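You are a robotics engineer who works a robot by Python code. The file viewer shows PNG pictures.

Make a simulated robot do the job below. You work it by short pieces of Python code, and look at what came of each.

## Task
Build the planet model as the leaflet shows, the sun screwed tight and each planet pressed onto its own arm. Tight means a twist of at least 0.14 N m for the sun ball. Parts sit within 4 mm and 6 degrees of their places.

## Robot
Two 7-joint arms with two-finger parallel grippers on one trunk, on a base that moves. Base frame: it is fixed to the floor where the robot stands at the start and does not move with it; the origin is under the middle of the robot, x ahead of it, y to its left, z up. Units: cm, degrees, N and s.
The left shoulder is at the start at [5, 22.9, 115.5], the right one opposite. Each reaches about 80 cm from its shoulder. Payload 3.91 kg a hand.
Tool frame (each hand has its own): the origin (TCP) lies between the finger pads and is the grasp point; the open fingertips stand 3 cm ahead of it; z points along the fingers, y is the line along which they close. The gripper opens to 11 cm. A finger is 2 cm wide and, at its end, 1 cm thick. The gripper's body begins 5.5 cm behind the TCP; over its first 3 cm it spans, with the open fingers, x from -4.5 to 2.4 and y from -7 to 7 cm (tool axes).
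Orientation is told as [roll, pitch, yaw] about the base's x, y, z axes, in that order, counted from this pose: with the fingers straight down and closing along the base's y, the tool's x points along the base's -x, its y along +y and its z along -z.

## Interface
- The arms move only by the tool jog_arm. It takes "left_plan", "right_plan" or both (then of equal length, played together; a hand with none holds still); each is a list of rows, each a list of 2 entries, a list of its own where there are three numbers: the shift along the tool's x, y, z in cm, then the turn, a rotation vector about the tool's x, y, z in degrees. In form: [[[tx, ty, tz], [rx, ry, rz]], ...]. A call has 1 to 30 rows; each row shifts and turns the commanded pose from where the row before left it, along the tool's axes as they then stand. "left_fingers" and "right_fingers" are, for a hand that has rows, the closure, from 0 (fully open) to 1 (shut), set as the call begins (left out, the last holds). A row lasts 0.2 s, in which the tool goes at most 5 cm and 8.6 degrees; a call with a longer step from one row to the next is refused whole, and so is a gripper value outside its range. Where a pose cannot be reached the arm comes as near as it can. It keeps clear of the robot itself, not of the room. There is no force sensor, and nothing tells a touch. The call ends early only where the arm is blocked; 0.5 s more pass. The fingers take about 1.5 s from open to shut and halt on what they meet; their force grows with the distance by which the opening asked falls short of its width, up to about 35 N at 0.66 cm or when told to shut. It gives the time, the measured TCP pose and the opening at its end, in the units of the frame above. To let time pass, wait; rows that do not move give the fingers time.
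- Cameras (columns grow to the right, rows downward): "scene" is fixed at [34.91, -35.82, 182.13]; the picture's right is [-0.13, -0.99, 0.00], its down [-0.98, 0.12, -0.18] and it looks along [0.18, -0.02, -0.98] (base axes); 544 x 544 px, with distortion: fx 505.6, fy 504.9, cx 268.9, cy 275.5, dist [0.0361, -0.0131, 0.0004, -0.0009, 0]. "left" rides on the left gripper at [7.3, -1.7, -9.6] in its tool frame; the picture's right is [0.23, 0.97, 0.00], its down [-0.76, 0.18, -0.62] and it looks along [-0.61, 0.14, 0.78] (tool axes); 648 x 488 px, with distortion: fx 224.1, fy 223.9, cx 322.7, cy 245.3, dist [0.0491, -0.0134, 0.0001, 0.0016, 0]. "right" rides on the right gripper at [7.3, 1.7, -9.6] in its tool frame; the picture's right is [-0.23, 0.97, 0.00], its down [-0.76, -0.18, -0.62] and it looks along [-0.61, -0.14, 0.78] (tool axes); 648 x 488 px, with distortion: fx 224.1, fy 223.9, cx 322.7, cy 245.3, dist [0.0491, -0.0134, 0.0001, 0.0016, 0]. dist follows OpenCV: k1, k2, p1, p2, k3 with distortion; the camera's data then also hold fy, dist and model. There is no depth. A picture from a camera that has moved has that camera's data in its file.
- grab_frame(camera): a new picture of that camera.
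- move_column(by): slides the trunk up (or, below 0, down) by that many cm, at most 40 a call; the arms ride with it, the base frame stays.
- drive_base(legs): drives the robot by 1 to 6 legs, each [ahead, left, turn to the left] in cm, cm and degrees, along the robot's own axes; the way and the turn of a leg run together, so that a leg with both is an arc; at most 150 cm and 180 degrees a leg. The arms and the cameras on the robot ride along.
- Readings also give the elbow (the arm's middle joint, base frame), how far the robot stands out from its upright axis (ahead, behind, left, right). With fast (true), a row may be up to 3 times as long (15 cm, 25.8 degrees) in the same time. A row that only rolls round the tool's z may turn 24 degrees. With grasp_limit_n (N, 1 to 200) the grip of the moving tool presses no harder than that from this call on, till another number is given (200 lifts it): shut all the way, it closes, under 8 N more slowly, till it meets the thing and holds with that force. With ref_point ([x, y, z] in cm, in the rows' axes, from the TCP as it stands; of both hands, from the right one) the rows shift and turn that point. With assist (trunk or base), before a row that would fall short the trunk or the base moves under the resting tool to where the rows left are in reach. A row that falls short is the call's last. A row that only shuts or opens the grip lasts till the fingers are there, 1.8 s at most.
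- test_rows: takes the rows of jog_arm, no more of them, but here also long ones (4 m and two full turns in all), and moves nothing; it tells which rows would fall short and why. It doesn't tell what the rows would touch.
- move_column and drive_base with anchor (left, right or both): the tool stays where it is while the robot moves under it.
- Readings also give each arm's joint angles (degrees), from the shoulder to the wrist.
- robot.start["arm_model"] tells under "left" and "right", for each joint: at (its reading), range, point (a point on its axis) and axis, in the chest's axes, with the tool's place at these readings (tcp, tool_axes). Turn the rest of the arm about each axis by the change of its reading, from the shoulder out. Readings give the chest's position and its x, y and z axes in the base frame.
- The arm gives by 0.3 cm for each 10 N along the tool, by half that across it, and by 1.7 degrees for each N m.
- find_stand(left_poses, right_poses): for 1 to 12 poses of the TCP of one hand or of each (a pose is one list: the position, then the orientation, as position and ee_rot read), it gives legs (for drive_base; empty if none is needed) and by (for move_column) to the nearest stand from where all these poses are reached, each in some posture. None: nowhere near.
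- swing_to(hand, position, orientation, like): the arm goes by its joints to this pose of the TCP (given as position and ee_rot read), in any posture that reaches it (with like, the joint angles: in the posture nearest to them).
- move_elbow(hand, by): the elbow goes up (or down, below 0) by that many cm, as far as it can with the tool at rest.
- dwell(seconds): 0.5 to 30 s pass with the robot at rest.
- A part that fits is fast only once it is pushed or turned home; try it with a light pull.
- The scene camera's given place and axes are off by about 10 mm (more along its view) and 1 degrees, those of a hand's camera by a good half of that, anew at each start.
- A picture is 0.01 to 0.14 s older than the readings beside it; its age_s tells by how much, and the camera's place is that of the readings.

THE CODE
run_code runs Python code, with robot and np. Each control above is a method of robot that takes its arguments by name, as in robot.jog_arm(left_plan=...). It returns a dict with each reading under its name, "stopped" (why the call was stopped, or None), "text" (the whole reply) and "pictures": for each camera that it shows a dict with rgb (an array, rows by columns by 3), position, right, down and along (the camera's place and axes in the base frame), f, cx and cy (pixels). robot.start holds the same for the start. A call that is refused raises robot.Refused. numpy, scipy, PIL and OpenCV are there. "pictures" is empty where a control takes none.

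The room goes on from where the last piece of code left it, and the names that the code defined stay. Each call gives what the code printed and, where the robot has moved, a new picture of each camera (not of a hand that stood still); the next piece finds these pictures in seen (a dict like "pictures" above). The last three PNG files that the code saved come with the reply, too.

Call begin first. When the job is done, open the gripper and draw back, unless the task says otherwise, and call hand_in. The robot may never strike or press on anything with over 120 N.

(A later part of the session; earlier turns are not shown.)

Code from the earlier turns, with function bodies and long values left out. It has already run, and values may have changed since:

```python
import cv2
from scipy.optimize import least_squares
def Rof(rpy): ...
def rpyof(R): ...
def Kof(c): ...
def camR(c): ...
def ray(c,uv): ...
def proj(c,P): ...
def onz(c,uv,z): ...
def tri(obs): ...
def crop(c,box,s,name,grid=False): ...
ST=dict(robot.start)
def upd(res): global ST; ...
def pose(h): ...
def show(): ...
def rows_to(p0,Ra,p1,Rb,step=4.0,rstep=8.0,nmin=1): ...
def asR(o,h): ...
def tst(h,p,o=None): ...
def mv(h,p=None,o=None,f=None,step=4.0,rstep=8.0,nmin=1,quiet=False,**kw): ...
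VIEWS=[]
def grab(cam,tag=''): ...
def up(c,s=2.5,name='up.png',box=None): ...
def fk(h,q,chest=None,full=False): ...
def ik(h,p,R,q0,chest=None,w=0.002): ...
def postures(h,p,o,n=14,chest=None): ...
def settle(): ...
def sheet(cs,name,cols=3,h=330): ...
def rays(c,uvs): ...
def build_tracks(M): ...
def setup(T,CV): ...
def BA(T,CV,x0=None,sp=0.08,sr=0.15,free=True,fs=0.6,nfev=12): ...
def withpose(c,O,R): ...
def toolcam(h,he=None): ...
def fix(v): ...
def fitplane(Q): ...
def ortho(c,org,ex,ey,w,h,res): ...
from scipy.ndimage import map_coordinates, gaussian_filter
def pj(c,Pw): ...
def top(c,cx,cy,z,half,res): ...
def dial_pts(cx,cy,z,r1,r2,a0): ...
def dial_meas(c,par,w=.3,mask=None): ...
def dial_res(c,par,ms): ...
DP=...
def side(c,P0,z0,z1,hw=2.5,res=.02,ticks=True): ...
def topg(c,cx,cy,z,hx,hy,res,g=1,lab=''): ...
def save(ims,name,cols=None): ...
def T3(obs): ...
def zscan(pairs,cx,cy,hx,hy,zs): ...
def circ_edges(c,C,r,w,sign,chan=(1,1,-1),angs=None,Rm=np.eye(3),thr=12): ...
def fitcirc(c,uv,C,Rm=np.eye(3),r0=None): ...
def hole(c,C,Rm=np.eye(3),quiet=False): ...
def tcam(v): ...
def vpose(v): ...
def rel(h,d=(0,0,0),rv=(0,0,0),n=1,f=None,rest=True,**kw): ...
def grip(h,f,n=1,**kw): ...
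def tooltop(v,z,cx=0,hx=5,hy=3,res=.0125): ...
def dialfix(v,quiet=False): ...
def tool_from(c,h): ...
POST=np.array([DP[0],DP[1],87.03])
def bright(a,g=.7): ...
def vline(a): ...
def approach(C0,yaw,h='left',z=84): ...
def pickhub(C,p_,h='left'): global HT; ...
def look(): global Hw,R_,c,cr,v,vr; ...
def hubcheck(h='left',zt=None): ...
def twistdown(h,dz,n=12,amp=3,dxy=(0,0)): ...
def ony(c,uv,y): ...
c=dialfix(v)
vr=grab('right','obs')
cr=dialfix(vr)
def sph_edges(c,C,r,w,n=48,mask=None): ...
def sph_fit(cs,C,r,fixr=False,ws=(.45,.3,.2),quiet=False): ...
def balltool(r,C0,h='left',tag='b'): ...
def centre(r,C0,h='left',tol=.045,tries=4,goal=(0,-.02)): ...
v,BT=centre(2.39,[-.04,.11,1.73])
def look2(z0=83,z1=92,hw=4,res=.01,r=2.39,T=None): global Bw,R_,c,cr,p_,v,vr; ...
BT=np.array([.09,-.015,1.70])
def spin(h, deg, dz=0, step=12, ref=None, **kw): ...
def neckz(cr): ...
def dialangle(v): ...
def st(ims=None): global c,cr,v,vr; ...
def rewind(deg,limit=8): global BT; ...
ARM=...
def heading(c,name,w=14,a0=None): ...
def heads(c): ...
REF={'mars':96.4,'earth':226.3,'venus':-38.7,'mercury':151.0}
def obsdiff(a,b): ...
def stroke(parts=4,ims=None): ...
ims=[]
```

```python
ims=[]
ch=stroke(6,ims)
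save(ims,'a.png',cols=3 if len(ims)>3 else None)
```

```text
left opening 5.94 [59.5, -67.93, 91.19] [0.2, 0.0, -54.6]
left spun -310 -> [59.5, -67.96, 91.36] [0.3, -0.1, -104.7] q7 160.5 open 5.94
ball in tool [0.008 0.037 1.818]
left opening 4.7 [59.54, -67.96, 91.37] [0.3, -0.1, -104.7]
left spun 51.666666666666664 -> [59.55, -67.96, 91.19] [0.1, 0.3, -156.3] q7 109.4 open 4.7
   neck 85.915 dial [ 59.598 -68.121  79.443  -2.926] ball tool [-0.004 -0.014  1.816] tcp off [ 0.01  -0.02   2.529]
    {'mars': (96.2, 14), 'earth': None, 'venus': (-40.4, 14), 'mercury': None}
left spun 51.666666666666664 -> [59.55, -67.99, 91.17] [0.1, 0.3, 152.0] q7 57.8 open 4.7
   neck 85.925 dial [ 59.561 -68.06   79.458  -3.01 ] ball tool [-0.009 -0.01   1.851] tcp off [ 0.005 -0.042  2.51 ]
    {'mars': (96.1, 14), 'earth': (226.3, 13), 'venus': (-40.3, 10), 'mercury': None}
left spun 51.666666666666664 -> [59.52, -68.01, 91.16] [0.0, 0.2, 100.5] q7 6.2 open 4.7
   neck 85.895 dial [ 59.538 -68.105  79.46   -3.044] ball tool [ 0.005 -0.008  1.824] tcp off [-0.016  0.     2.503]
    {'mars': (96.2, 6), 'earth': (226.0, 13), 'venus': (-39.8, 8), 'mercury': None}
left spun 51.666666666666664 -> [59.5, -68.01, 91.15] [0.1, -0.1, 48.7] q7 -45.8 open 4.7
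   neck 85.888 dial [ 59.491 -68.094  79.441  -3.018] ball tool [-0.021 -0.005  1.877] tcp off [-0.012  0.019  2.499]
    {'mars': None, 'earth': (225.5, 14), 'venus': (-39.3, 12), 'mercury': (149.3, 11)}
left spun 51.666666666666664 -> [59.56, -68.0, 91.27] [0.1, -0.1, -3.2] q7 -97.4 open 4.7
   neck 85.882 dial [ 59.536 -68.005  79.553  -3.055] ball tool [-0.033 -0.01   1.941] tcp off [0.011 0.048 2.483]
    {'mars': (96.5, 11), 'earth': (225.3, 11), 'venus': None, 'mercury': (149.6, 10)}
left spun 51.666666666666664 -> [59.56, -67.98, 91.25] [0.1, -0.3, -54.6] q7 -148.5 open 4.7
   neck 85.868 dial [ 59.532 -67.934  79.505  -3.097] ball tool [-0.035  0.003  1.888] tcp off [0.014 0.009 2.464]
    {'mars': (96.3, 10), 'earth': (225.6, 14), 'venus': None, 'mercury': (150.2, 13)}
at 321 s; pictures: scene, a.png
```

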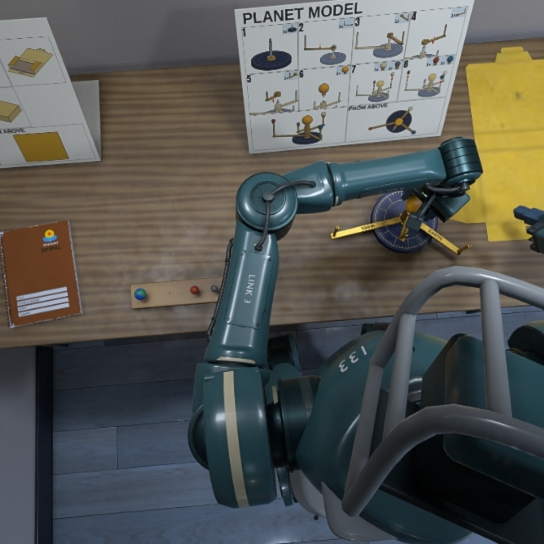

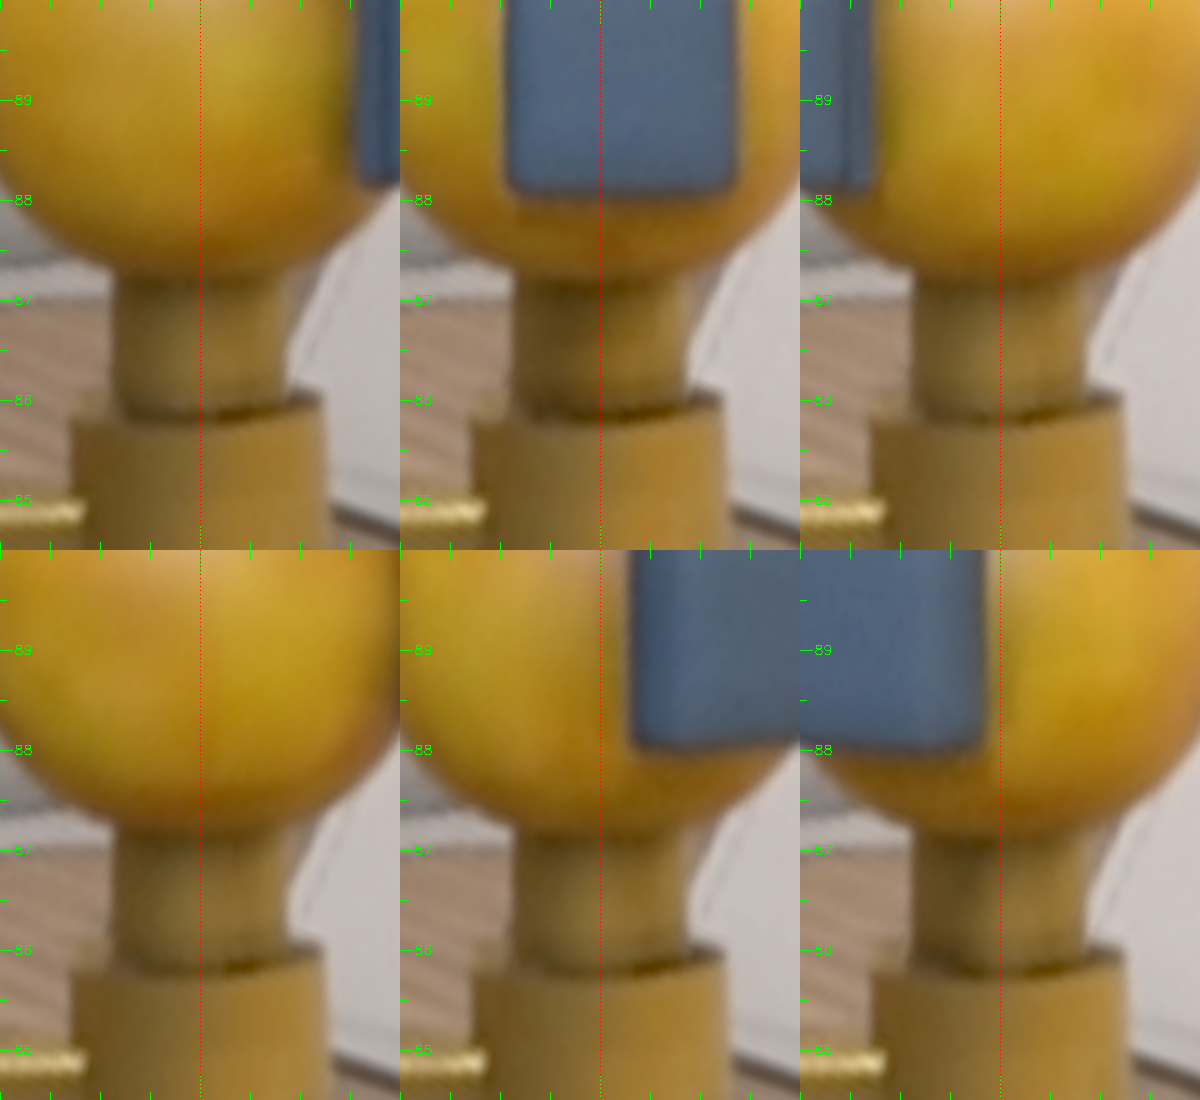

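```python
def suntex(v,Bt=None,nl=120):
    tc=tcam(v);Bt=sph_fit([tc],BT,2.39,fixr=True,quiet=True,ws=(.25,.15))[:3] if Bt is None else Bt
    th,ph=np.meshgrid(np.radians(np.linspace(12,100,60)),np.radians(np.arange(-180,180,1.)),indexing='ij')
    N=np.stack([np.sin(th)*np.cos(ph),np.sin(th)*np.sin(ph),-np.cos(th)],-1);Pw=Bt+2.39*N;uv=pj(tc,Pw)
    vw=tc['position']-Pw;vw/=np.linalg.norm(vw,axis=2)[...,None];m=((vw*N).sum(2)>.45)&(Pw[...,1]>-1.95)
    I=np.stack([map_coordinates(gaussian_filter(v['rgb'][...,k].astype(float),1),[uv[...,1],uv[...,0]],order=1) for k in range(3)],-1)**2.2
    return (I[...,1]-I[...,2])/(I[...,0]-I[...,2]+1e-6),m
def slip(va,vb,rng=60):
    A,ma=suntex(va);B_,mb=suntex(vb);sc_=[]
    for s_ in range(-rng,rng+1):
        m=ma&np.roll(mb,-s_,1);sc_.append(np.corrcoef(A[m],np.roll(B_,-s_,1)[m])[0,1])
    sc_=np.array(sc_);k=sc_.argmax();off=0
    if 0<k<2*rng: off=.5*(sc_[k-1]-sc_[k+1])/(sc_[k-1]-2*sc_[k]+sc_[k+1])
    return round(float(k-rng+off),1),round(float(sc_[k]),2)
SV=[x_ for x_ in VIEWS if x_['cam']=='left' and x_['tag']=='sun'][-6:]
print([slip(SV[0],x_) for x_ in SV])
ims=[]
for x_ in SV:
    A,m=suntex(x_);a=(np.clip((A-np.median(A[m]))*1500+128,0,255)*m).astype(np.uint8);ims.append(cv2.resize(np.dstack([a]*3),None,fx=2,fy=2))
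save(ims,'a.png',cols=2)
```

```text
[(0.0, 1.0), (-0.6, 0.78), (-1.1, 0.85), (0.2, 0.8), (-0.6, 0.61), (-0.6, 0.87)]
at 321 s; pictures: a.png
```

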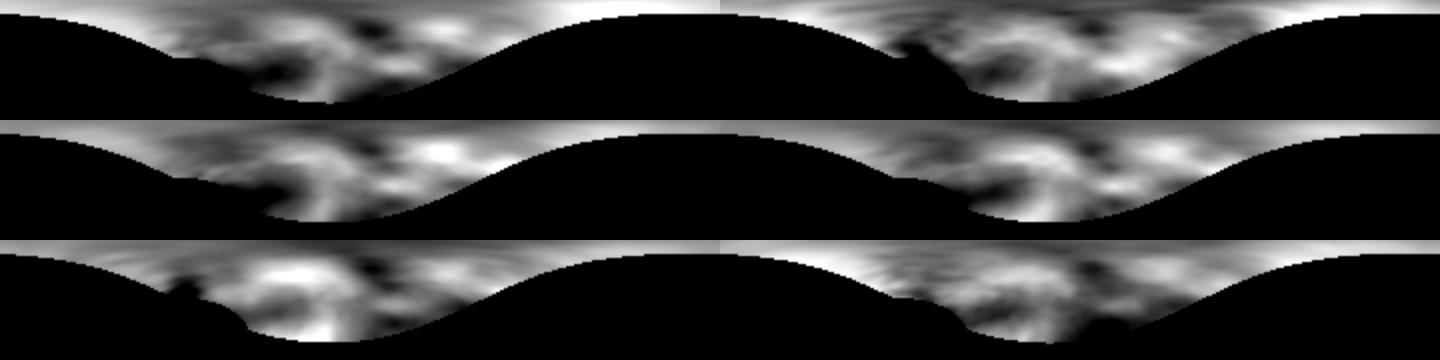

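```python
def stroke(parts=6,ims=None,limit=8):
    rewind(310,limit);v0=grab('left','sun0')
    for k in range(parts):
        spin('left',310/parts,dz=-.07/parts,step=8,ref=BT);st(ims);hd=heads(c);da=dialangle(v)[3];sl=slip(v0,v);print('   ',hd,'slip',sl)
        if abs(da-DP[5])>.8 or abs(sl[0])>4 or any(hd[n_] and hd[n_][1]>=7 and abs(hd[n_][0]-REF[n_])>2.8 for n_ in REF): print('CHANGE');return True
    return False
ims=[]
ch=stroke(8,ims)
save(ims,'a.png',cols=4 if len(ims)>4 else None)
```

```text
left opening 5.91 [59.35, -67.91, 91.19] [0.1, -0.2, -54.6]
left spun -310 -> [59.43, -68.0, 91.19] [0.1, 0.1, -104.7] q7 160.8 open 5.91
ball in tool [0.019 0.008 1.867]
left opening 4.7 [59.45, -68.0, 91.19] [0.1, 0.1, -104.7]
left spun 38.75 -> [59.46, -68.01, 91.18] [0.1, -0.1, -143.1] q7 122.3 open 4.7
   neck 85.857 dial [ 59.581 -67.993  79.468  -2.912] ball tool [ 0.018 -0.011  1.846] tcp off [-0.011 -0.033  2.486]
    {'mars': (96.2, 14), 'earth': None, 'venus': (-41.0, 13), 'mercury': (146.1, 7)} slip (-2.6, 0.95)
CHANGE
at 331 s; pictures: scene, left, a.png
```

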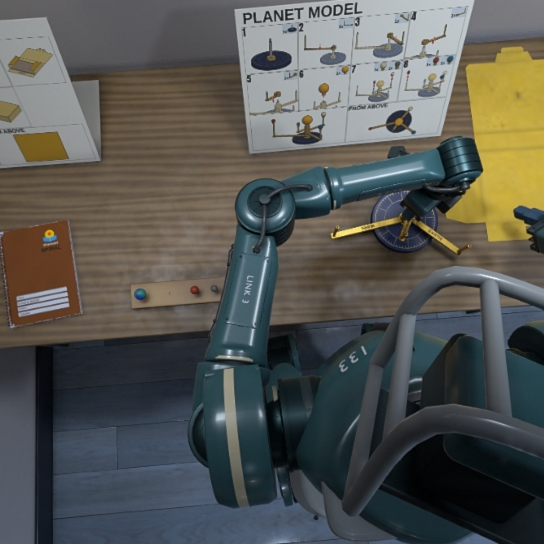

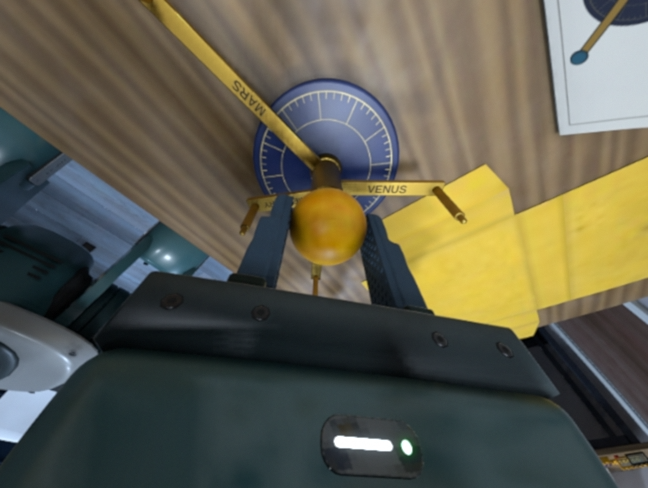

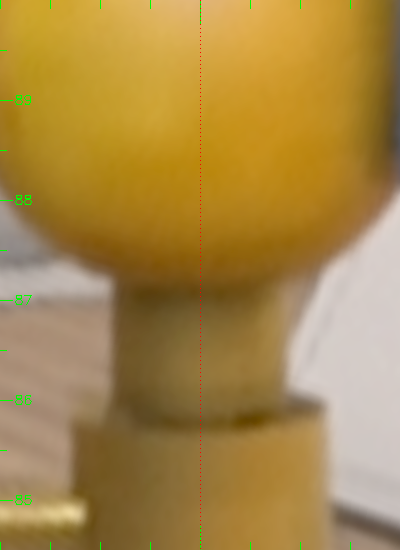

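```python
OB=[x_ for x_ in VIEWS if x_['cam']=='right' and x_['tag']=='obs']
print(len(OB))
def cmpobs(vs,name='a.png'):
    save([bright(cv2.resize(x_['rgb'][60:290,400:648],None,fx=3,fy=3,interpolation=cv2.INTER_CUBIC)) for x_ in vs],name,cols=2)
def track(va,vb,uv,hw=7,sr=25):
    A=va['rgb'].astype(np.float32);B_=vb['rgb'].astype(np.float32);u,w=uv;T_=A[w-hw:w+hw+1,u-hw:u+hw+1];x0=max(u-hw-sr,0);y0=w-hw-sr;S_=B_[y0:w+hw+sr+1,x0:u+hw+sr+1]
    r=cv2.matchTemplate(S_,T_,cv2.TM_CCOEFF_NORMED);y,x_=np.unravel_index(r.argmax(),r.shape);o=[0,0]
    if 0<x_<r.shape[1]-1: o[0]=.5*(r[y,x_-1]-r[y,x_+1])/(r[y,x_-1]-2*r[y,x_]+r[y,x_+1])
    if 0<y<r.shape[0]-1: o[1]=.5*(r[y-1,x_]-r[y+1,x_])/(r[y-1,x_]-2*r[y,x_]+r[y+1,x_])
    return np.round([x0+x_+hw+o[0]-u,y0+y+hw+o[1]-w,r.max()],2)
for x_ in OB[-16:]: print(x_['id'],[track(OB[-16],x_,uv) for uv in((603,197),(420,226),(632,162),(470,240))])
cmpobs([OB[-16],OB[-8],OB[-2],OB[-1]])
```

```text
59
146 [array([-0.05,  0.02,  1.  ]), array([0.01, 0.02, 1.  ]), array([ 0.02, -0.01,  1.  ]), array([-0.05,  0.02,  1.  ])]
148 [array([ 0.02, -0.27,  0.99]), array([-0.14, -0.  ,  1.  ]), array([-0.2 , -0.  ,  0.99]), array([-0.11,  0.01,  1.  ])]
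150 [array([ 0.02, -0.27,  0.99]), array([-0.14, -0.  ,  0.99]), array([-0.19, -0.  ,  0.99]), array([-0.11,  0.02,  1.  ])]
154 [array([ 0.66, -0.15,  0.99]), array([-0.05,  0.07,  1.  ]), array([-0.17, -0.01,  0.99]), array([-0.06,  0.02,  1.  ])]
156 [array([ 1.77, -0.12,  0.99]), array([0.11, 0.11, 0.99]), array([-0.14, -0.07,  0.99]), array([-0.01,  0.02,  1.  ])]
158 [array([ 2.63, -0.27,  0.98]), array([0.14, 0.15, 0.99]), array([-0.12, -0.07,  0.99]), array([0.06, 0.06, 1.  ])]
162 [array([ 3.55, -0.71,  0.97]), array([0.09, 0.08, 1.  ]), array([-0.23, -0.16,  0.99]), array([0.  , 0.07, 0.99])]
164 [array([ 4.  , -0.62,  0.98]), array([0.1 , 0.13, 0.99]), array([-0.2 , -0.11,  0.99]), array([0.07, 0.11, 1.  ])]
166 [array([ 4.12, -0.72,  0.98]), array([-0.06,  0.12,  0.99]), array([-0.47, -0.12,  0.97]), array([-0.01,  0.07,  1.  ])]
169 [array([ 5.13, -0.91,  0.99]), array([0.09, 0.11, 0.99]), array([-0.24, -0.19,  0.98]), array([0.07, 0.08, 1.  ])]
171 [array([ 5.88, -0.94,  0.99]), array([0.16, 0.15, 0.99]), array([-0.12, -0.23,  0.99]), array([0.11, 0.1 , 0.99])]
173 [array([ 5.39, -1.  ,  0.98]), array([0.02, 0.09, 1.  ]), array([-0.48, -0.22,  0.97]), array([0.  , 0.03, 1.  ])]
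175 [array([ 4.69, -1.24,  0.98]), array([-0.3 ,  0.01,  0.99]), array([-0.84, -0.28,  0.98]), array([-0.16, -0.05,  1.  ])]
177 [array([ 5.02, -1.3 ,  0.98]), array([-0.28,  0.06,  0.99]), array([-0.95, -0.3 ,  0.98]), array([-0.18, -0.06,  1.  ])]
179 [array([ 6.98, -1.41,  0.97]), array([0.12, 0.2 , 0.99]), array([-0.35, -0.2 ,  0.98]), array([0.08, 0.1 , 1.  ])]
183 [array([ 7.61, -1.74,  0.97]), array([0.05, 0.2 , 0.99]), array([-0.56, -0.29,  0.97]), array([0.04, 0.06, 1.  ])]
at 331 s; pictures: a.png
```

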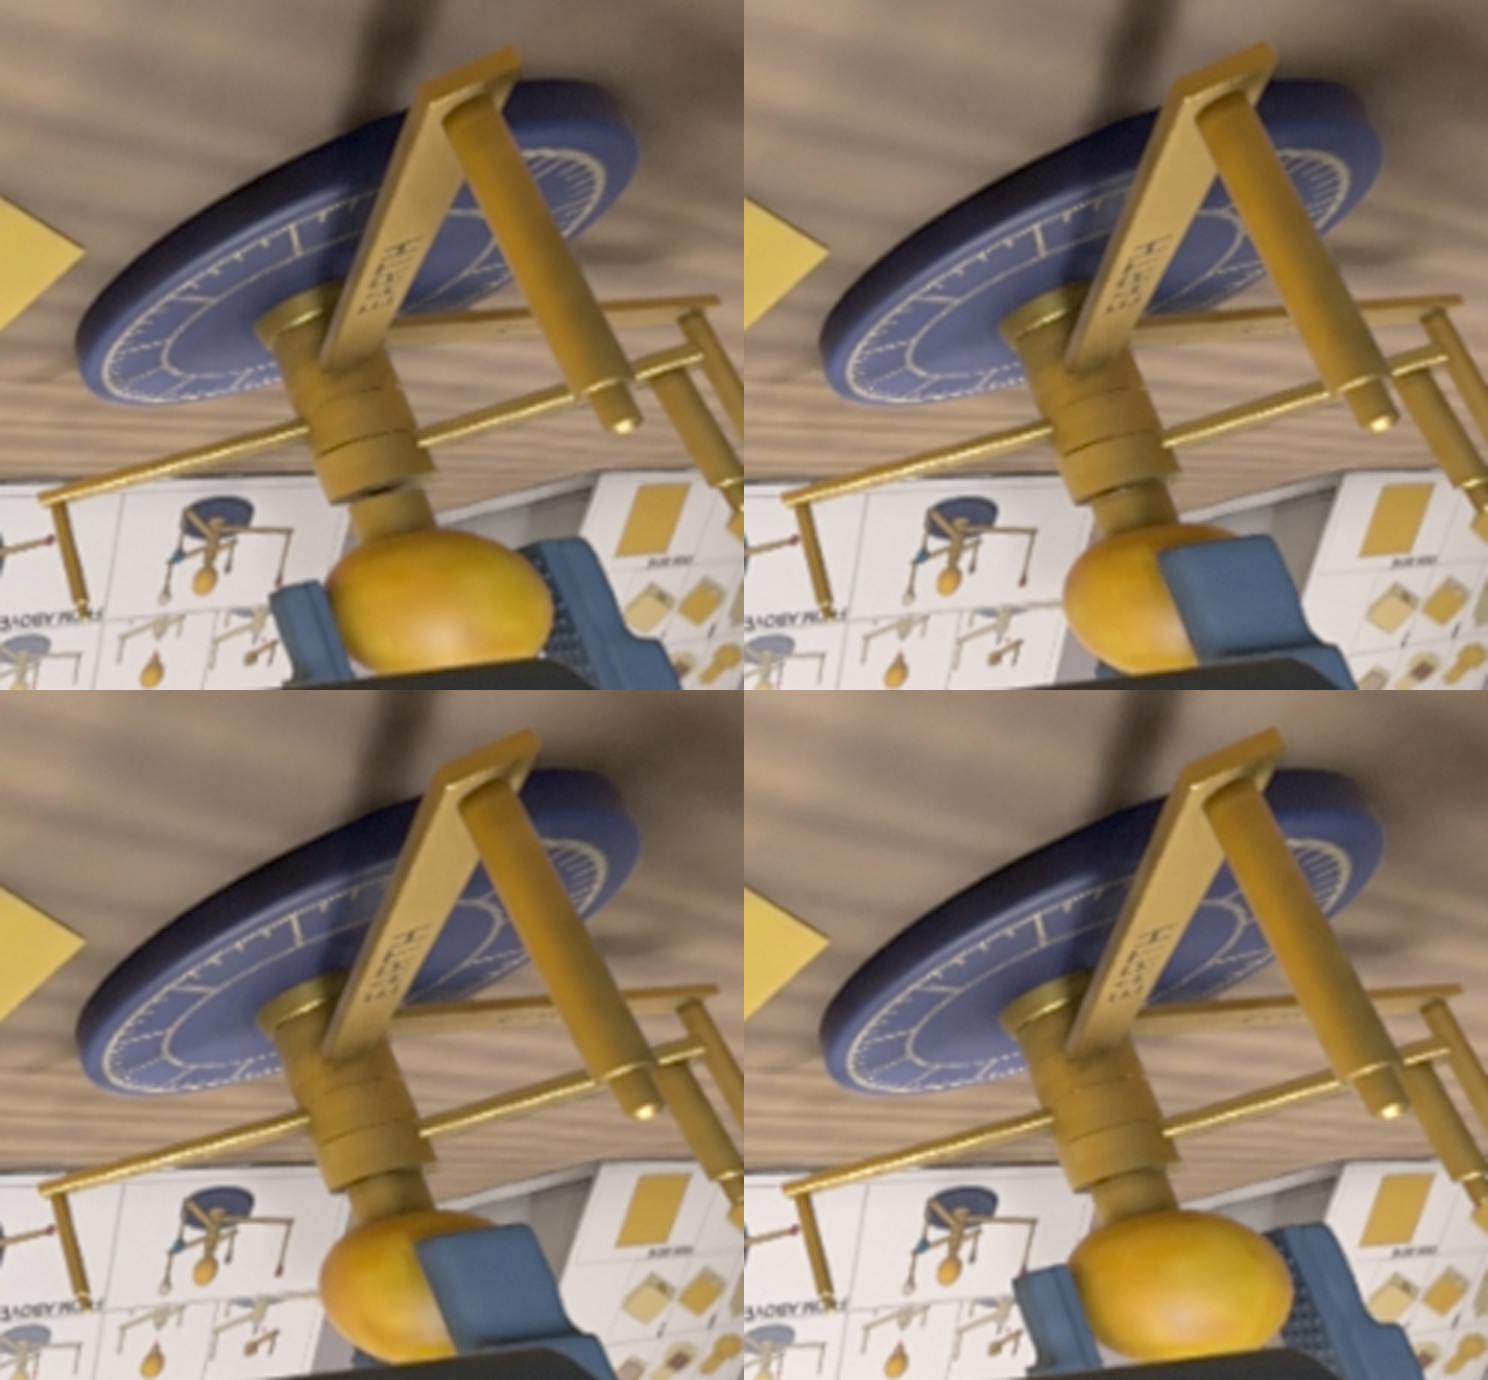

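```python
v0=[x_ for x_ in VIEWS if x_['tag']=='sun0'][-1];o0=OB[-1]
def steps(nmax,deg=38,ims=None,dz=-.008):
    for k in range(nmax):
        if ST['left_joint angles'][6]-deg<-160: print('stroke end');return False
        spin('left',deg,dz=dz,step=8,ref=BT);st(ims);da=dialangle(v)[3];sl=slip(v0,v);tr=[track(o0,vr,uv) for uv in((610,196),(632,176))];print('   slip',sl,tr)
        if abs(da-DP[5])>.8 or abs(sl[0])>5 or abs(tr[0][0])>8 or abs(tr[1][0])>2.5: print('CHANGE');return True
    return False
ims=[];steps(7,ims=ims);save(ims,'a.png',cols=4 if len(ims)>4 else None)
```

```text
left spun 38 -> [59.46, -68.02, 91.17] [0.0, -0.1, 178.7] q7 84.4 open 4.7
   neck 85.863 dial [ 59.567 -68.011  79.455  -2.993] ball tool [ 0.032 -0.006  1.844] tcp off [-0.019 -0.044  2.472]
   slip (-1.4, 0.85) [array([1.22, 0.08, 0.99]), array([0.7 , 0.33, 0.92])]
left spun 38 -> [59.47, -68.03, 91.16] [0.1, -0.2, 140.8] q7 46.3 open 4.7
   neck 86.085 dial [ 59.502 -68.063  79.479  -2.973] ball tool [ 0.022 -0.014  1.879] tcp off [-0.034 -0.019  2.434]
   slip (-2.2, 0.64) [array([ 0.59, -0.01,  0.99]), array([0.08, 0.72, 0.95])]
left spun 38 -> [59.45, -68.04, 91.17] [0.0, 0.0, 102.7] q7 8.5 open 4.7
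   neck 85.831 dial [ 59.429 -68.053  79.525  -2.995] ball tool [ 0.034 -0.014  1.845] tcp off [-0.007 -0.005  2.451]
   slip (-2.8, 0.75) [array([0.92, 0.05, 1.  ]), array([0.24, 0.89, 0.96])]
left spun 38 -> [59.44, -68.03, 91.16] [0.1, 0.0, 64.7] q7 -29.7 open 4.7
   neck 85.816 dial [ 59.359 -68.024  79.469  -2.964] ball tool [0.006 0.015 1.941] tcp off [0.007 0.035 2.462]
   slip (-4.5, 0.62) [array([1.95, 0.14, 0.99]), array([0.26, 0.85, 0.96])]
left spun 38 -> [59.59, -67.95, 91.48] [-0.3, 0.1, 26.5] q7 -67.6 open 4.7
   neck 85.806 dial [ 59.607 -67.979  79.545  -3.025] ball tool [ 0.035 -0.014  2.102] tcp off [0.028 0.077 2.622]
   slip (-16.3, 0.65) [array([2.14, 0.17, 0.99]), array([-0.03,  0.65,  0.94])]
CHANGE
at 340 s; pictures: scene, left, a.png
```

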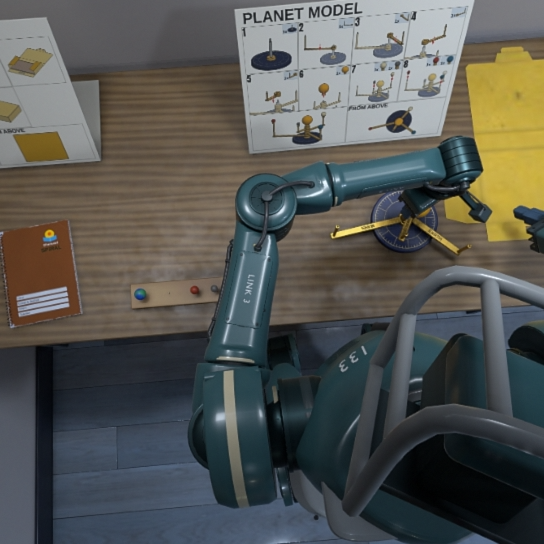

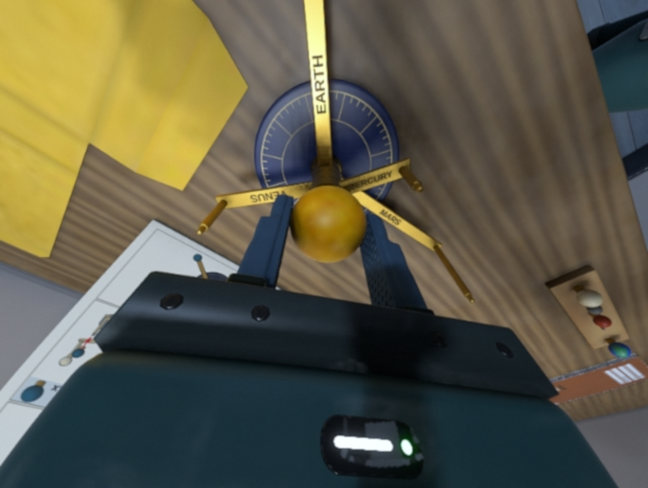

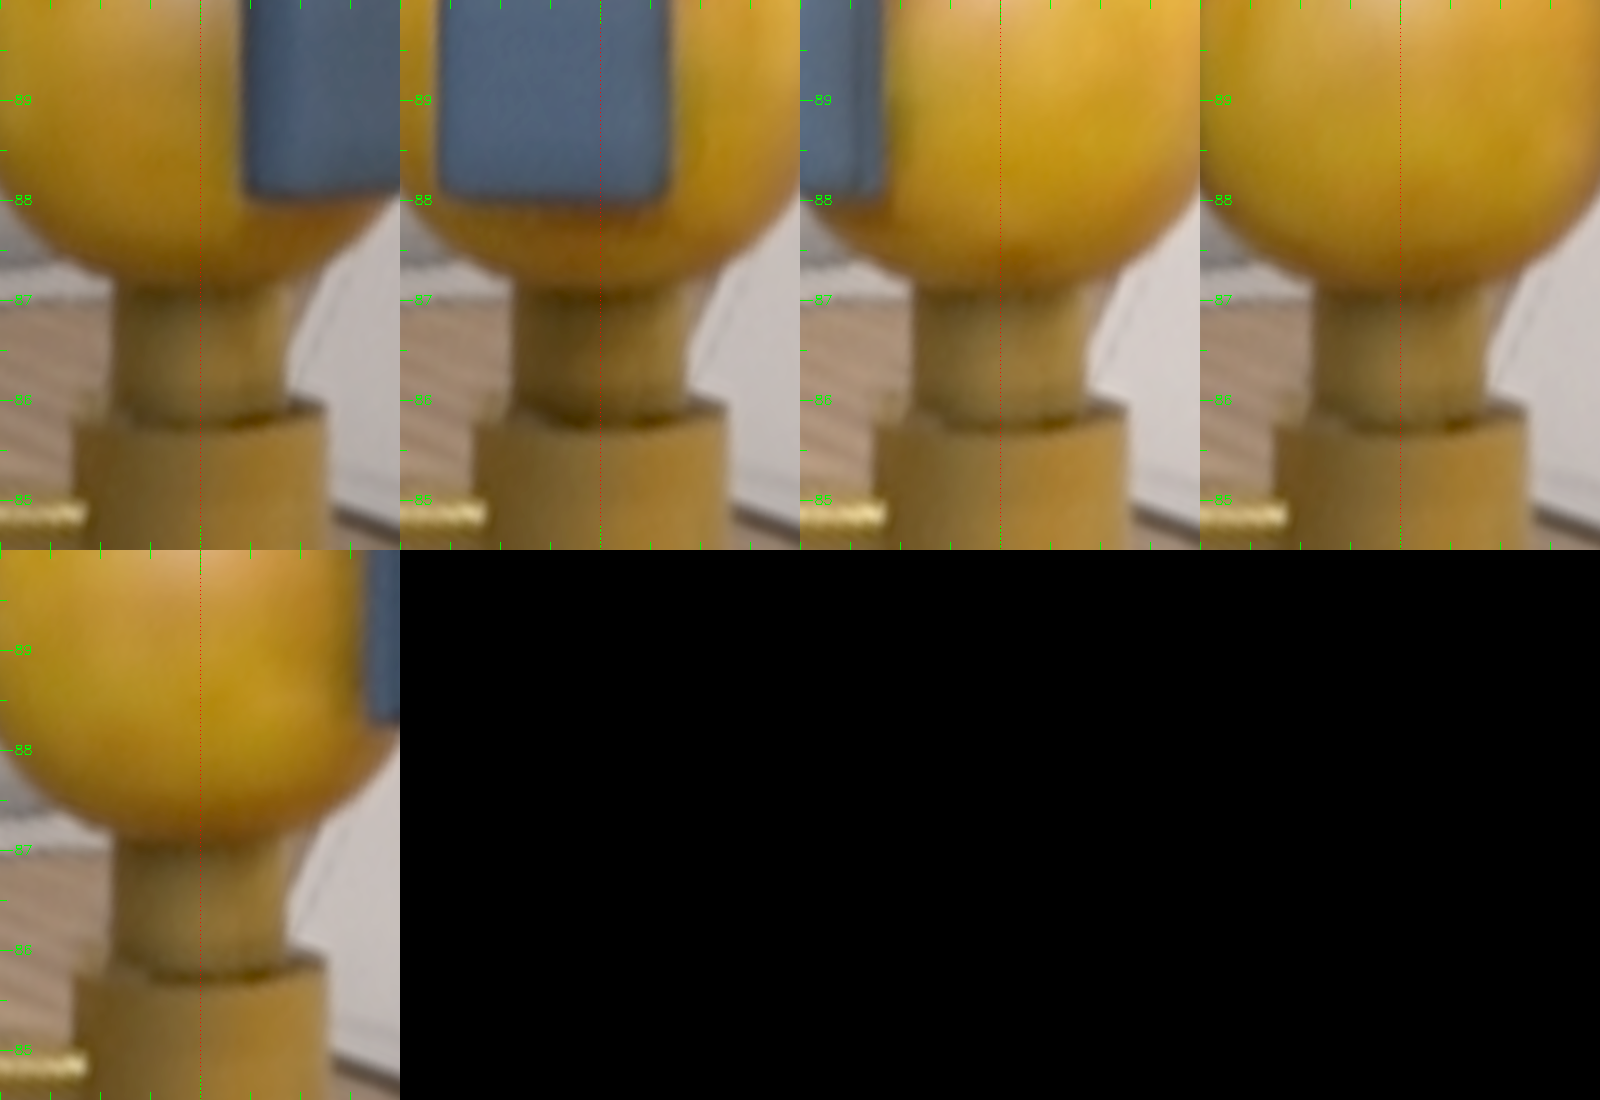

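```python
def meas(tag=''):
    v_=grab('left','m');c_=dialfix(v_,True);pa,Ra=tool_from(c_,'left');pr,Rr=vpose(v_)
    Bt=sph_fit([tcam(v_)],BT,2.39,fixr=True,quiet=True,ws=(.45,.3,.15))[:3]
    print(tag,'actual',pa,'yaw %.2f'%rpyof(Ra)[2],'| actual-read',pa-pr,'yaw %.2f'%(rpyof(Ra)[2]-rpyof(Rr)[2]),'| ball',Bt,'age',v_['age_s'],'t',ST['time_s']);return v_,Bt
BT=np.array([.03,-.01,2.05])
meas('slipping');grip('left',0.46);_,BT=meas('open')
grip('left',1.0,grasp_limit_n=8);_,BT=meas('regrip')
upd(robot.jog_arm(left_plan=[[[0,0,.3],[0,0,0]]]*3));BT=BT-[0,0,.4]
_,BT=meas('pushed');settle();meas('+0.5s');upd(robot.dwell(seconds=2));meas('+2.5s')
grip('left',0.46);BT=BT-[0,0,.2];_,BT=meas('open')
```

```text
slipping actual [ 59.491 -67.922  91.352] yaw 26.61 | actual-read [-0.133 -0.021 -0.105] yaw 0.06 | ball [ 0.026 -0.007  2.127] age 0.103 t 340.1
left opening 6.02 [59.52, -67.85, 91.34] [0.2, -0.2, 26.5]
open actual [ 59.43  -67.834  91.319] yaw 26.61 | actual-read [-0.006 -0.051 -0.026] yaw 0.06 | ball [-0.001 -0.14   2.069] age 0.087 t 341.9
left opening 4.65 [59.45, -68.03, 91.26] [0.1, -0.1, 26.5]
regrip actual [ 59.442 -67.96   91.291] yaw 26.61 | actual-read [ 0.014  0.041 -0.032] yaw 0.11 | ball [-0.039 -0.004  2.064] age 0.088 t 343.5
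pushed actual [ 59.472 -67.945  90.857] yaw 26.53 | actual-read [-0.027  0.075 -0.004] yaw 0.09 | ball [ 0.012 -0.028  1.561] age 0.079 t 344.6
+0.5s actual [ 59.479 -67.945  90.789] yaw 26.53 | actual-read [-0.019  0.074 -0.032] yaw 0.09 | ball [ 0.023 -0.033  1.477] age 0.091 t 345.1
+2.5s actual [ 59.477 -67.946  90.778] yaw 26.53 | actual-read [-0.02   0.073 -0.033] yaw 0.08 | ball [ 0.018 -0.019  1.483] age 0.099 t 347.1
left opening 5.96 [59.49, -67.98, 90.36] [0.1, -0.2, 26.8]
open actual [ 59.479 -67.851  90.412] yaw 26.84 | actual-read [0.056 0.084 0.005] yaw -0.00 | ball [ 0.055 -0.112  1.123] age 0.097 t 348.1
at 348 s; pictures: scene, left
```

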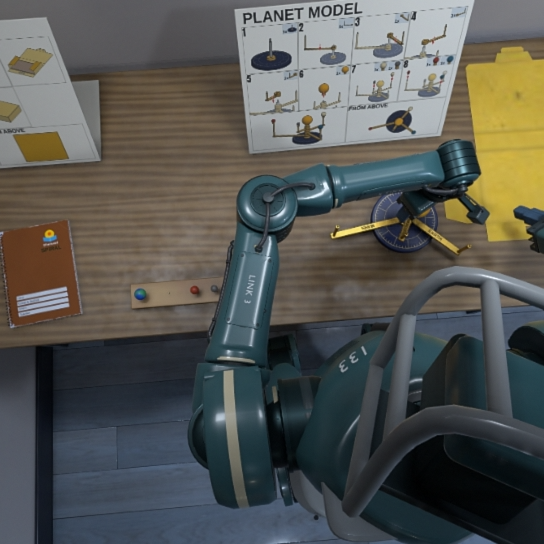

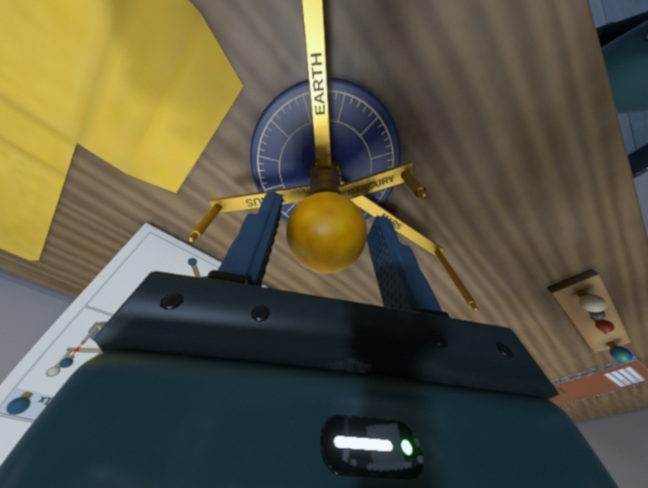

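```python
rel('left',[0,0,.7],n=3);BT=np.array([0,0,1.8])
spin('left',-60,step=15)
v_,BT=centre(2.39,BT,tol=.05,tries=3,goal=(0,-.015))
grip('left',1.0,grasp_limit_n=10);v0,BT=meas('grip')
tot=0
for k in range(5):
    spin('left',10,step=3,ref=BT);tot+=10;v,Bt=meas('turn');sl=slip(v0,v);da=dialangle(v)[3];print('   turned',tot,'slip',sl,'ball advanced',tot+sl[0],'dial',da)
    if abs(da-DP[5])>1: break
grip('left',0.46);meas('open');ims=[];st(ims);save(ims,'a.png');print(heads(c))
```

```text
left moved [0.17 0.1  0.76] -> [59.66, -67.88, 91.12] [0.1, -0.2, 26.8] open 5.96
left spun -60 -> [59.54, -67.99, 91.04] [0.3, -0.1, 86.7] q7 -7.9 open 5.96
ball in tool [ 0.099 -0.018  1.723]
left opening 4.7 [59.55, -67.98, 91.05] [0.3, -0.1, 86.7]
grip actual [ 59.468 -67.9    91.026] yaw 86.63 | actual-read [-0.01   0.087  0.008] yaw -0.03 | ball [ 0.109 -0.004  1.726] age 0.085 t 353.1
left spun 10 -> [59.57, -67.99, 91.05] [0.3, 0.0, 77.1] q7 -17.4 open 4.66
turn actual [ 59.481 -67.908  91.027] yaw 77.16 | actual-read [-0.036  0.1   -0.052] yaw 0.04 | ball [0.089 0.005 1.767] age 0.082 t 354.7
   turned 10 slip (-9.0, 0.98) ball advanced 1.0 dial -2.985152584517149
left spun 10 -> [59.5, -67.98, 90.99] [0.1, -0.2, 67.3] q7 -27.1 open 4.68
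turn actual [ 59.459 -67.975  91.023] yaw 67.19 | actual-read [-0.001  0.072  0.017] yaw 0.04 | ball [-0.001  0.005  1.77 ] age 0.089 t 356.4
   turned 20 slip (-18.8, 0.96) ball advanced 1.1999999999999993 dial -3.000886811830096
left spun 10 -> [59.55, -67.94, 91.12] [0.2, 0.0, 57.2] q7 -37.3 open 4.69
turn actual [ 59.52  -67.867  91.043] yaw 57.27 | actual-read [ 0.042  0.05  -0.039] yaw 0.08 | ball [0.117 0.005 1.802] age 0.096 t 358.0
   turned 30 slip (-29.1, 0.94) ball advanced 0.8999999999999986 dial -3.047202605779227
left spun 10 -> [59.46, -68.09, 91.23] [0.2, -0.2, 47.0] q7 -47.5 open 4.63
turn actual [ 59.441 -68.014  91.074] yaw 46.94 | actual-read [-0.037  0.07  -0.074] yaw 0.11 | ball [-0.044 -0.004  1.788] age 0.086 t 359.6
   turned 40 slip (-40.0, 0.92) ball advanced 0.0 dial -3.0844394460197972
left spun 10 -> [59.48, -68.05, 91.21] [0.1, 0.1, 37.3] q7 -57.0 open 4.68
turn actual [ 59.453 -67.993  91.056] yaw 37.54 | actual-read [ 0.004 -0.038 -0.111] yaw 0.08 | ball [-0.015  0.001  1.775] age 0.076 t 361.2
   turned 50 slip (-49.7, 0.92) ball advanced 0.29999999999999716 dial -3.0601291711707095
left opening 5.94 [59.61, -67.94, 91.18] [-0.1, -0.1, 36.8]
open actual [ 59.571 -67.985  91.041] yaw 36.89 | actual-read [ 0.039 -0.032 -0.15 ] yaw 0.10 | ball [0.066 0.072 1.776] age 0.091 t 362.4
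   neck 85.800 dial [ 59.429 -67.97   79.59   -3.088] ball tool [0.072 0.067 1.754] tcp off [0.109 0.023 2.312]
{'mars': None, 'earth': (225.0, 9), 'venus': (-39.8, 12), 'mercury': (148.5, 12)}
at 362 s; pictures: scene, left, a.png
```

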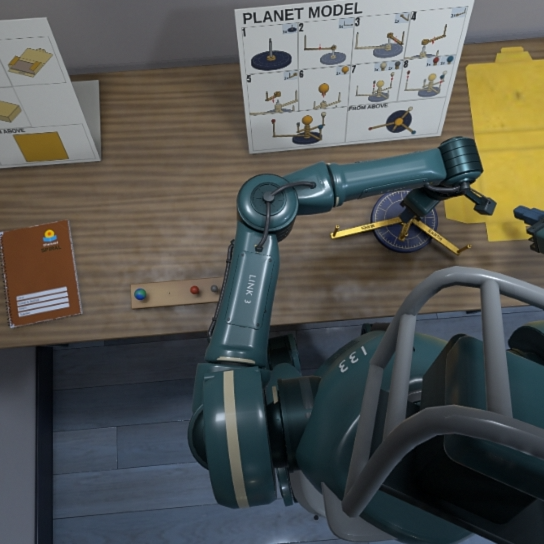

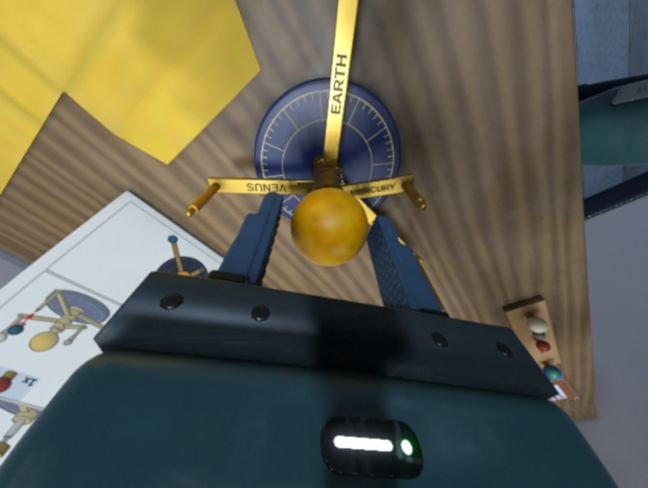

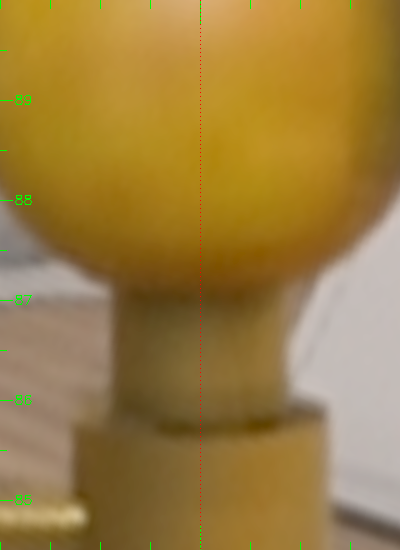

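```python
rel('left',[0,0,8],n=5)
PV=[]
for p__,o__ in [([59.5,-68,100],[0,0,37]),([60,-66,99],[0,0,127]),([59,-67,99],[0,0,200]),([58,-62,99],[0,0,110]),([60,-66,99],[0,0,-25])]:
    mv('left',p__,o__,quiet=True);settle();PV.append(grab('left','survey'))
PV.append(grab('right','obs'));PC=[dialfix(x_) for x_ in PV]
for c in PC[:5]: print(heads(c))
LEN={'mars':16.0,'earth':12.6,'venus':9.1,'mercury':5.8};HD={'mars':96.2,'earth':225.2,'venus':-39.8,'mercury':149}
PIN={n_:np.array([POST[0]+LEN[n_]*np.cos(np.radians(HD[n_])),POST[1]+LEN[n_]*np.sin(np.radians(HD[n_])),87.9]) for n_ in LEN}
save([vline(bright(side(c,PIN[n_],85.5,89.5,hw=1.5,res=.012))) for n_ in LEN for c in PC],'a.png',cols=6)
```

```text
left moved [-0.11 -0.23  7.91] -> [59.5, -68.17, 99.09] [-0.1, 0.0, 36.8] open 5.94
dial n 61 corr [-0.137  0.023 -0.006 -0.007  0.036  0.062] res 0.05
dial n 70 corr [-0.078  0.057 -0.099  0.033  0.041  0.099] res 0.06
dial n 70 corr [-0.178  0.079  0.06   0.006  0.03   0.101] res 0.06
dial n 80 corr [-0.01  -0.025 -0.033  0.067  0.066  0.176] res 0.09
dial n 69 corr [-0.021 -0.077 -0.041 -0.046 -0.018  0.075] res 0.08
dial n 38 corr [ 0.07   0.04  -0.038 -0.025  0.006  0.007] res 0.04
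{'mars': (97.7, 4), 'earth': (224.7, 8), 'venus': (-40.4, 7), 'mercury': (149.3, 13)}
{'mars': (96.3, 8), 'earth': (225.5, 14), 'venus': (-40.6, 10), 'mercury': None}
{'mars': (96.2, 14), 'earth': (224.6, 8), 'venus': (-41.0, 13), 'mercury': (150.1, 9)}
{'mars': (96.3, 14), 'earth': (225.1, 14), 'venus': (-43.2, 7), 'mercury': (149.7, 8)}
{'mars': (96.5, 10), 'earth': (224.8, 11), 'venus': (-38.7, 6), 'mercury': (149.6, 13)}
at 379 s; pictures: scene, left, a.png
```

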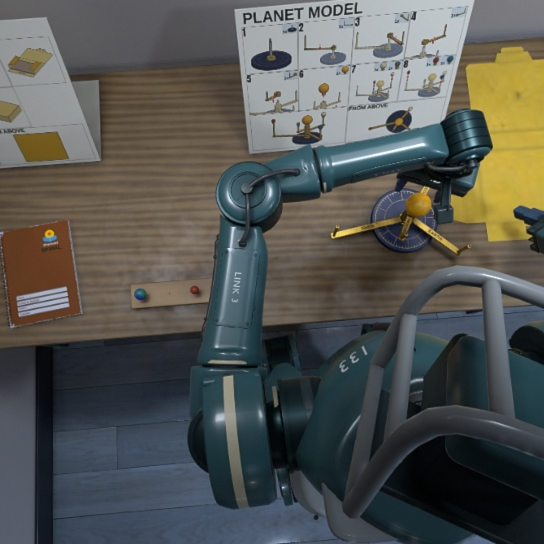

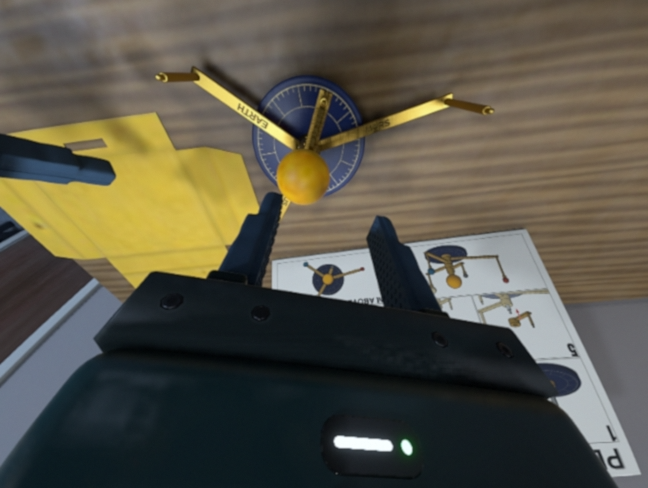

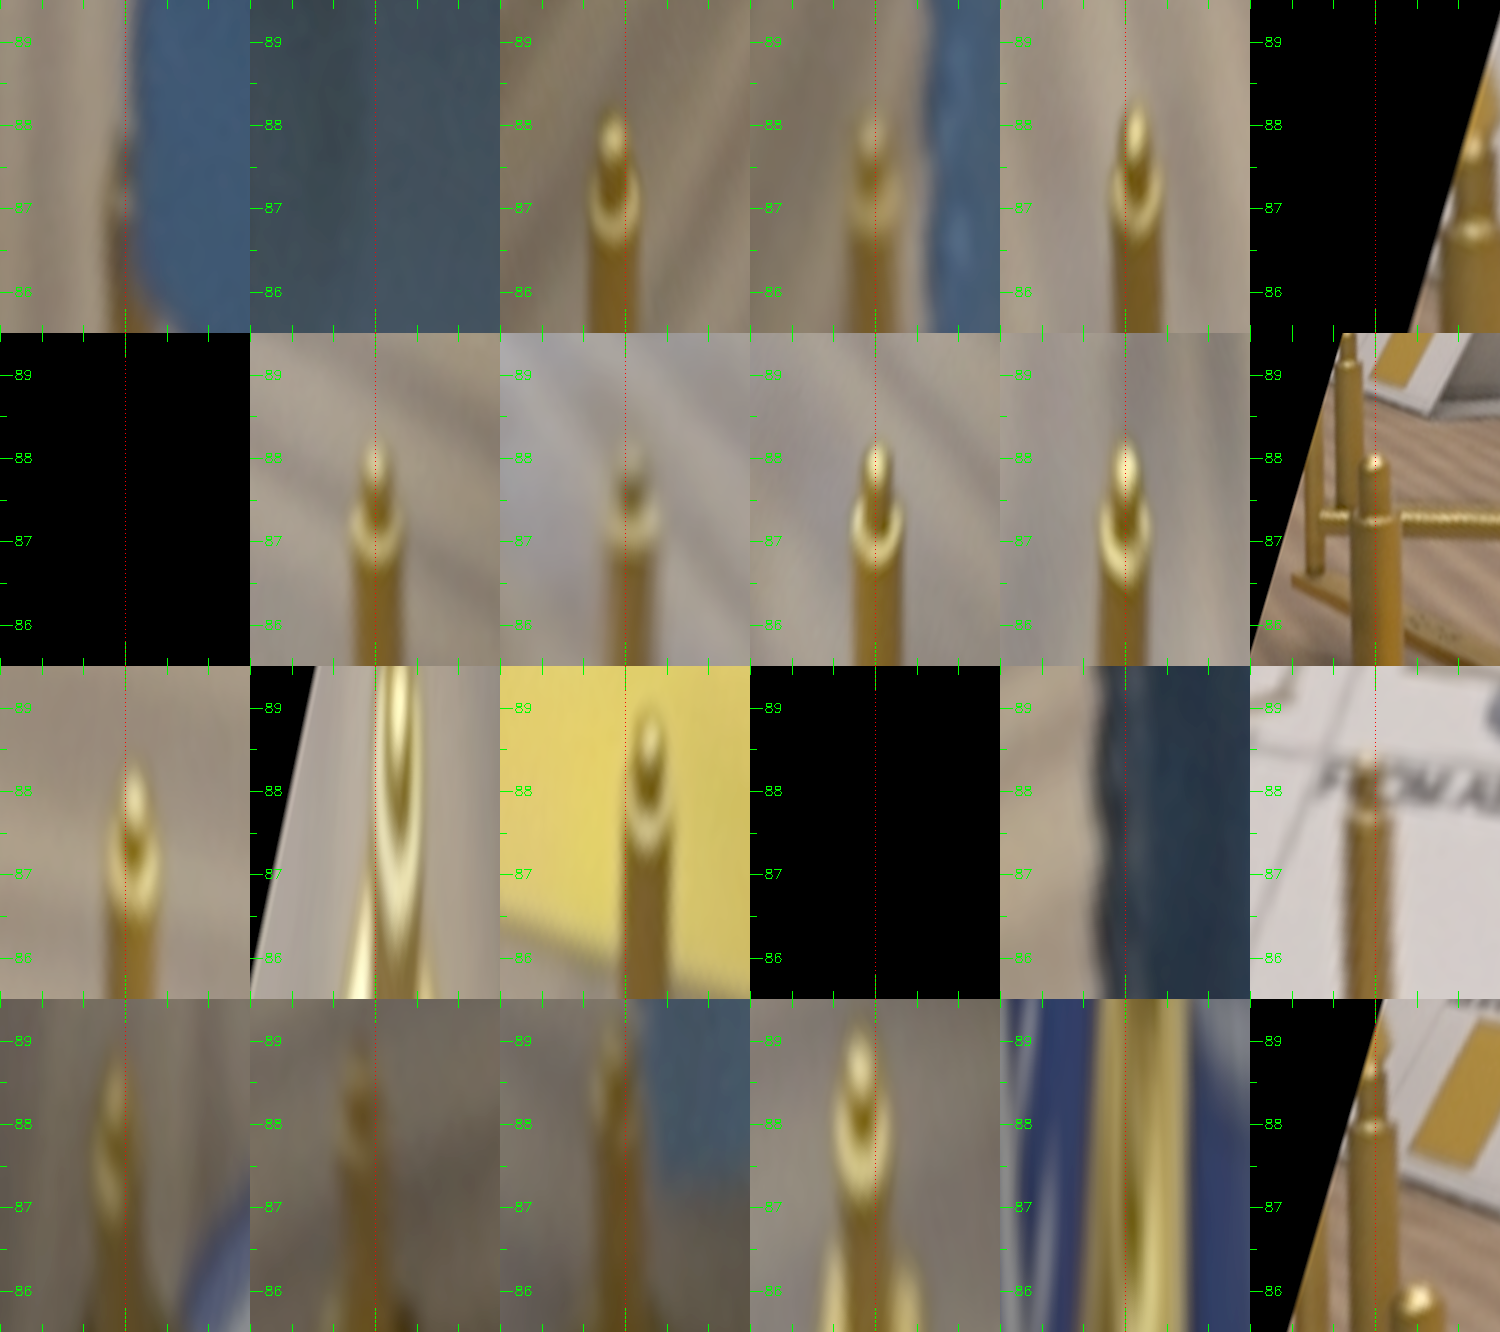

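```python
def sidept(c,P0,u,z):
    d=np.array([P0[0],P0[1],0])-np.array([*c['position'][:2],0]);d/=np.linalg.norm(d);ex=np.array([d[1],-d[0],0]);return pj(c,np.array([P0[0],P0[1],z])+u*ex)
rd={'mars':[(2,-.144,87.84),(3,-.05,87.88),(4,.13,87.94)],'earth':[(1,.01,87.92),(3,.01,87.94),(4,.01,87.89),(5,0,87.93)],'venus':[(0,.11,87.89),(1,.28,89.2),(2,.31,88.64),(5,-.11,88.37)],'mercury':[(0,-.11,88.41),(3,-.18,88.68),(5,-.06,88.66)]}
for n_ in rd:
    P_,e_=tri([(PC[i],sidept(PC[i],PIN[n_],u,z)) for i,u,z in rd[n_]]);PIN[n_]=P_;d=P_-POST;print(n_,P_,e_,'r %.2f heading %.1f'%(np.hypot(*d[:2]),np.degrees(np.arctan2(d[1],d[0]))))
def Rside(hd,e):
    h_,e_=np.radians([hd,e]);z=np.array([np.cos(h_)*np.cos(e_),np.sin(h_)*np.cos(e_),-np.sin(e_)]);x_=np.array([np.cos(h_)*np.sin(e_),np.sin(h_)*np.sin(e_),np.cos(e_)]);return np.c_[x_,np.cross(z,x_),z]
CH=(np.array([20.7,-62,114.5]),np.eye(3))
for n_,hd,z in(('venus',70,85.2),('earth',70,84.5)):
    R=Rside(hd,10);p=np.r_[PIN[n_][:2],z]-R[:,2]*2;print(n_,p,rpyof(R));postures('right',p,R,chest=CH,n=20)
    for yw in(0,90,180): print('  left',yw,[np.round(x_,1) for x_ in ik('left',np.r_[PIN[n_][:2],92],Rof([0,0,yw]),np.array([85,-5,-88,73,-95,90,-95.+yw]),CH)])
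show()
```

```text
mars [ 57.769 -52.368  88.248] [0.01, 0.02, 0.03] r 15.73 heading 96.2
earth [ 50.583 -76.933  87.928] [0.01, 0.01, 0.01, 0.01] r 12.59 heading -134.8
venus [ 66.166 -73.964  88.417] [0.03, 0.03, 0.02, 0.03] r 8.97 heading -41.7
mercury [ 54.396 -65.155  88.67 ] [0.02, 0.04, 0.02] r 5.81 heading 150.7
venus [ 65.492 -75.815  85.547] [  -0.   80. -110.]
[ 11.  44. -29.  98. -57.  43. -85.] err 0.00 margin 46 elbow [  32. -106.   92.]
[  4.  28. -10.  98. 103. -59. 104.] err 0.00 margin 46 elbow [ 30. -99.  87.]
  left 0 [array([  89.5,   -8.8,  -96.4,   65.3,  -87.7,   84. , -106. ]), np.float64(0.0), np.float64(14.2)]
  left 90 [array([ 89.6,  -8.8, -96.5,  65.3, -87.7,  84. , -16. ]), np.float64(0.0), np.float64(14.2)]
  left 180 [array([ 89.6,  -8.8, -96.5,  65.3, -87.7,  84. ,  74. ]), np.float64(0.0), np.float64(14.2)]
earth [ 49.909 -78.784  84.847] [  -0.   80. -110.]
[-31.  49.  -5. 120. -55.  43. -96.] err 0.00 margin 24 elbow [  17. -108.   96.]
[-30.  27.   8. 120. 106. -64.  96.] err 0.00 margin 24 elbow [ 14. -99.  90.]
[165. 109. 147. 120. 164. -29.  52.] err 0.29 margin 0 elbow [  24. -114.  103.]
[ 165.  109.  146.  120.  -12.   29. -132.] err 0.00 margin 1 elbow [  25. -114.  103.]
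  left 0 [array([ 91.6, -12.1, -97.5,  91.6, -88.6,  82.1, -76.5]), np.float64(0.0), np.float64(10.9)]
  left 90 [array([ 91.6, -12.1, -97.5,  91.6, -88.6,  82.1,  13.5]), np.float64(0.0), np.float64(10.9)]
  left 180 [array([ 91.6, -12.1, -97.6,  91.6, -88.6,  82. , 103.5]), np.float64(0.0), np.float64(10.9)]
left [60.02, -65.91, 99.17] [0.0, 0.1, -25.1] open 5.94 q [91.6, -8.8, -86.7, 77.0, -89.0, 93.4, -119.2] elb [55.98, -36.47, 116.63]
right [54.94, -89.16, 87.89] [0.0, -38.0, 25.0] open 0.01 q [14.9, 106.0, -55.1, 129.8, -131.0, 13.9, -146.0] elb [24.83, -105.35, 122.21]
t 379.1 robot [20.71, -52.17, -0.2] chest [20.59, -52.32, 115.4]
at 379 s; pictures: none, as the robot has not moved
```

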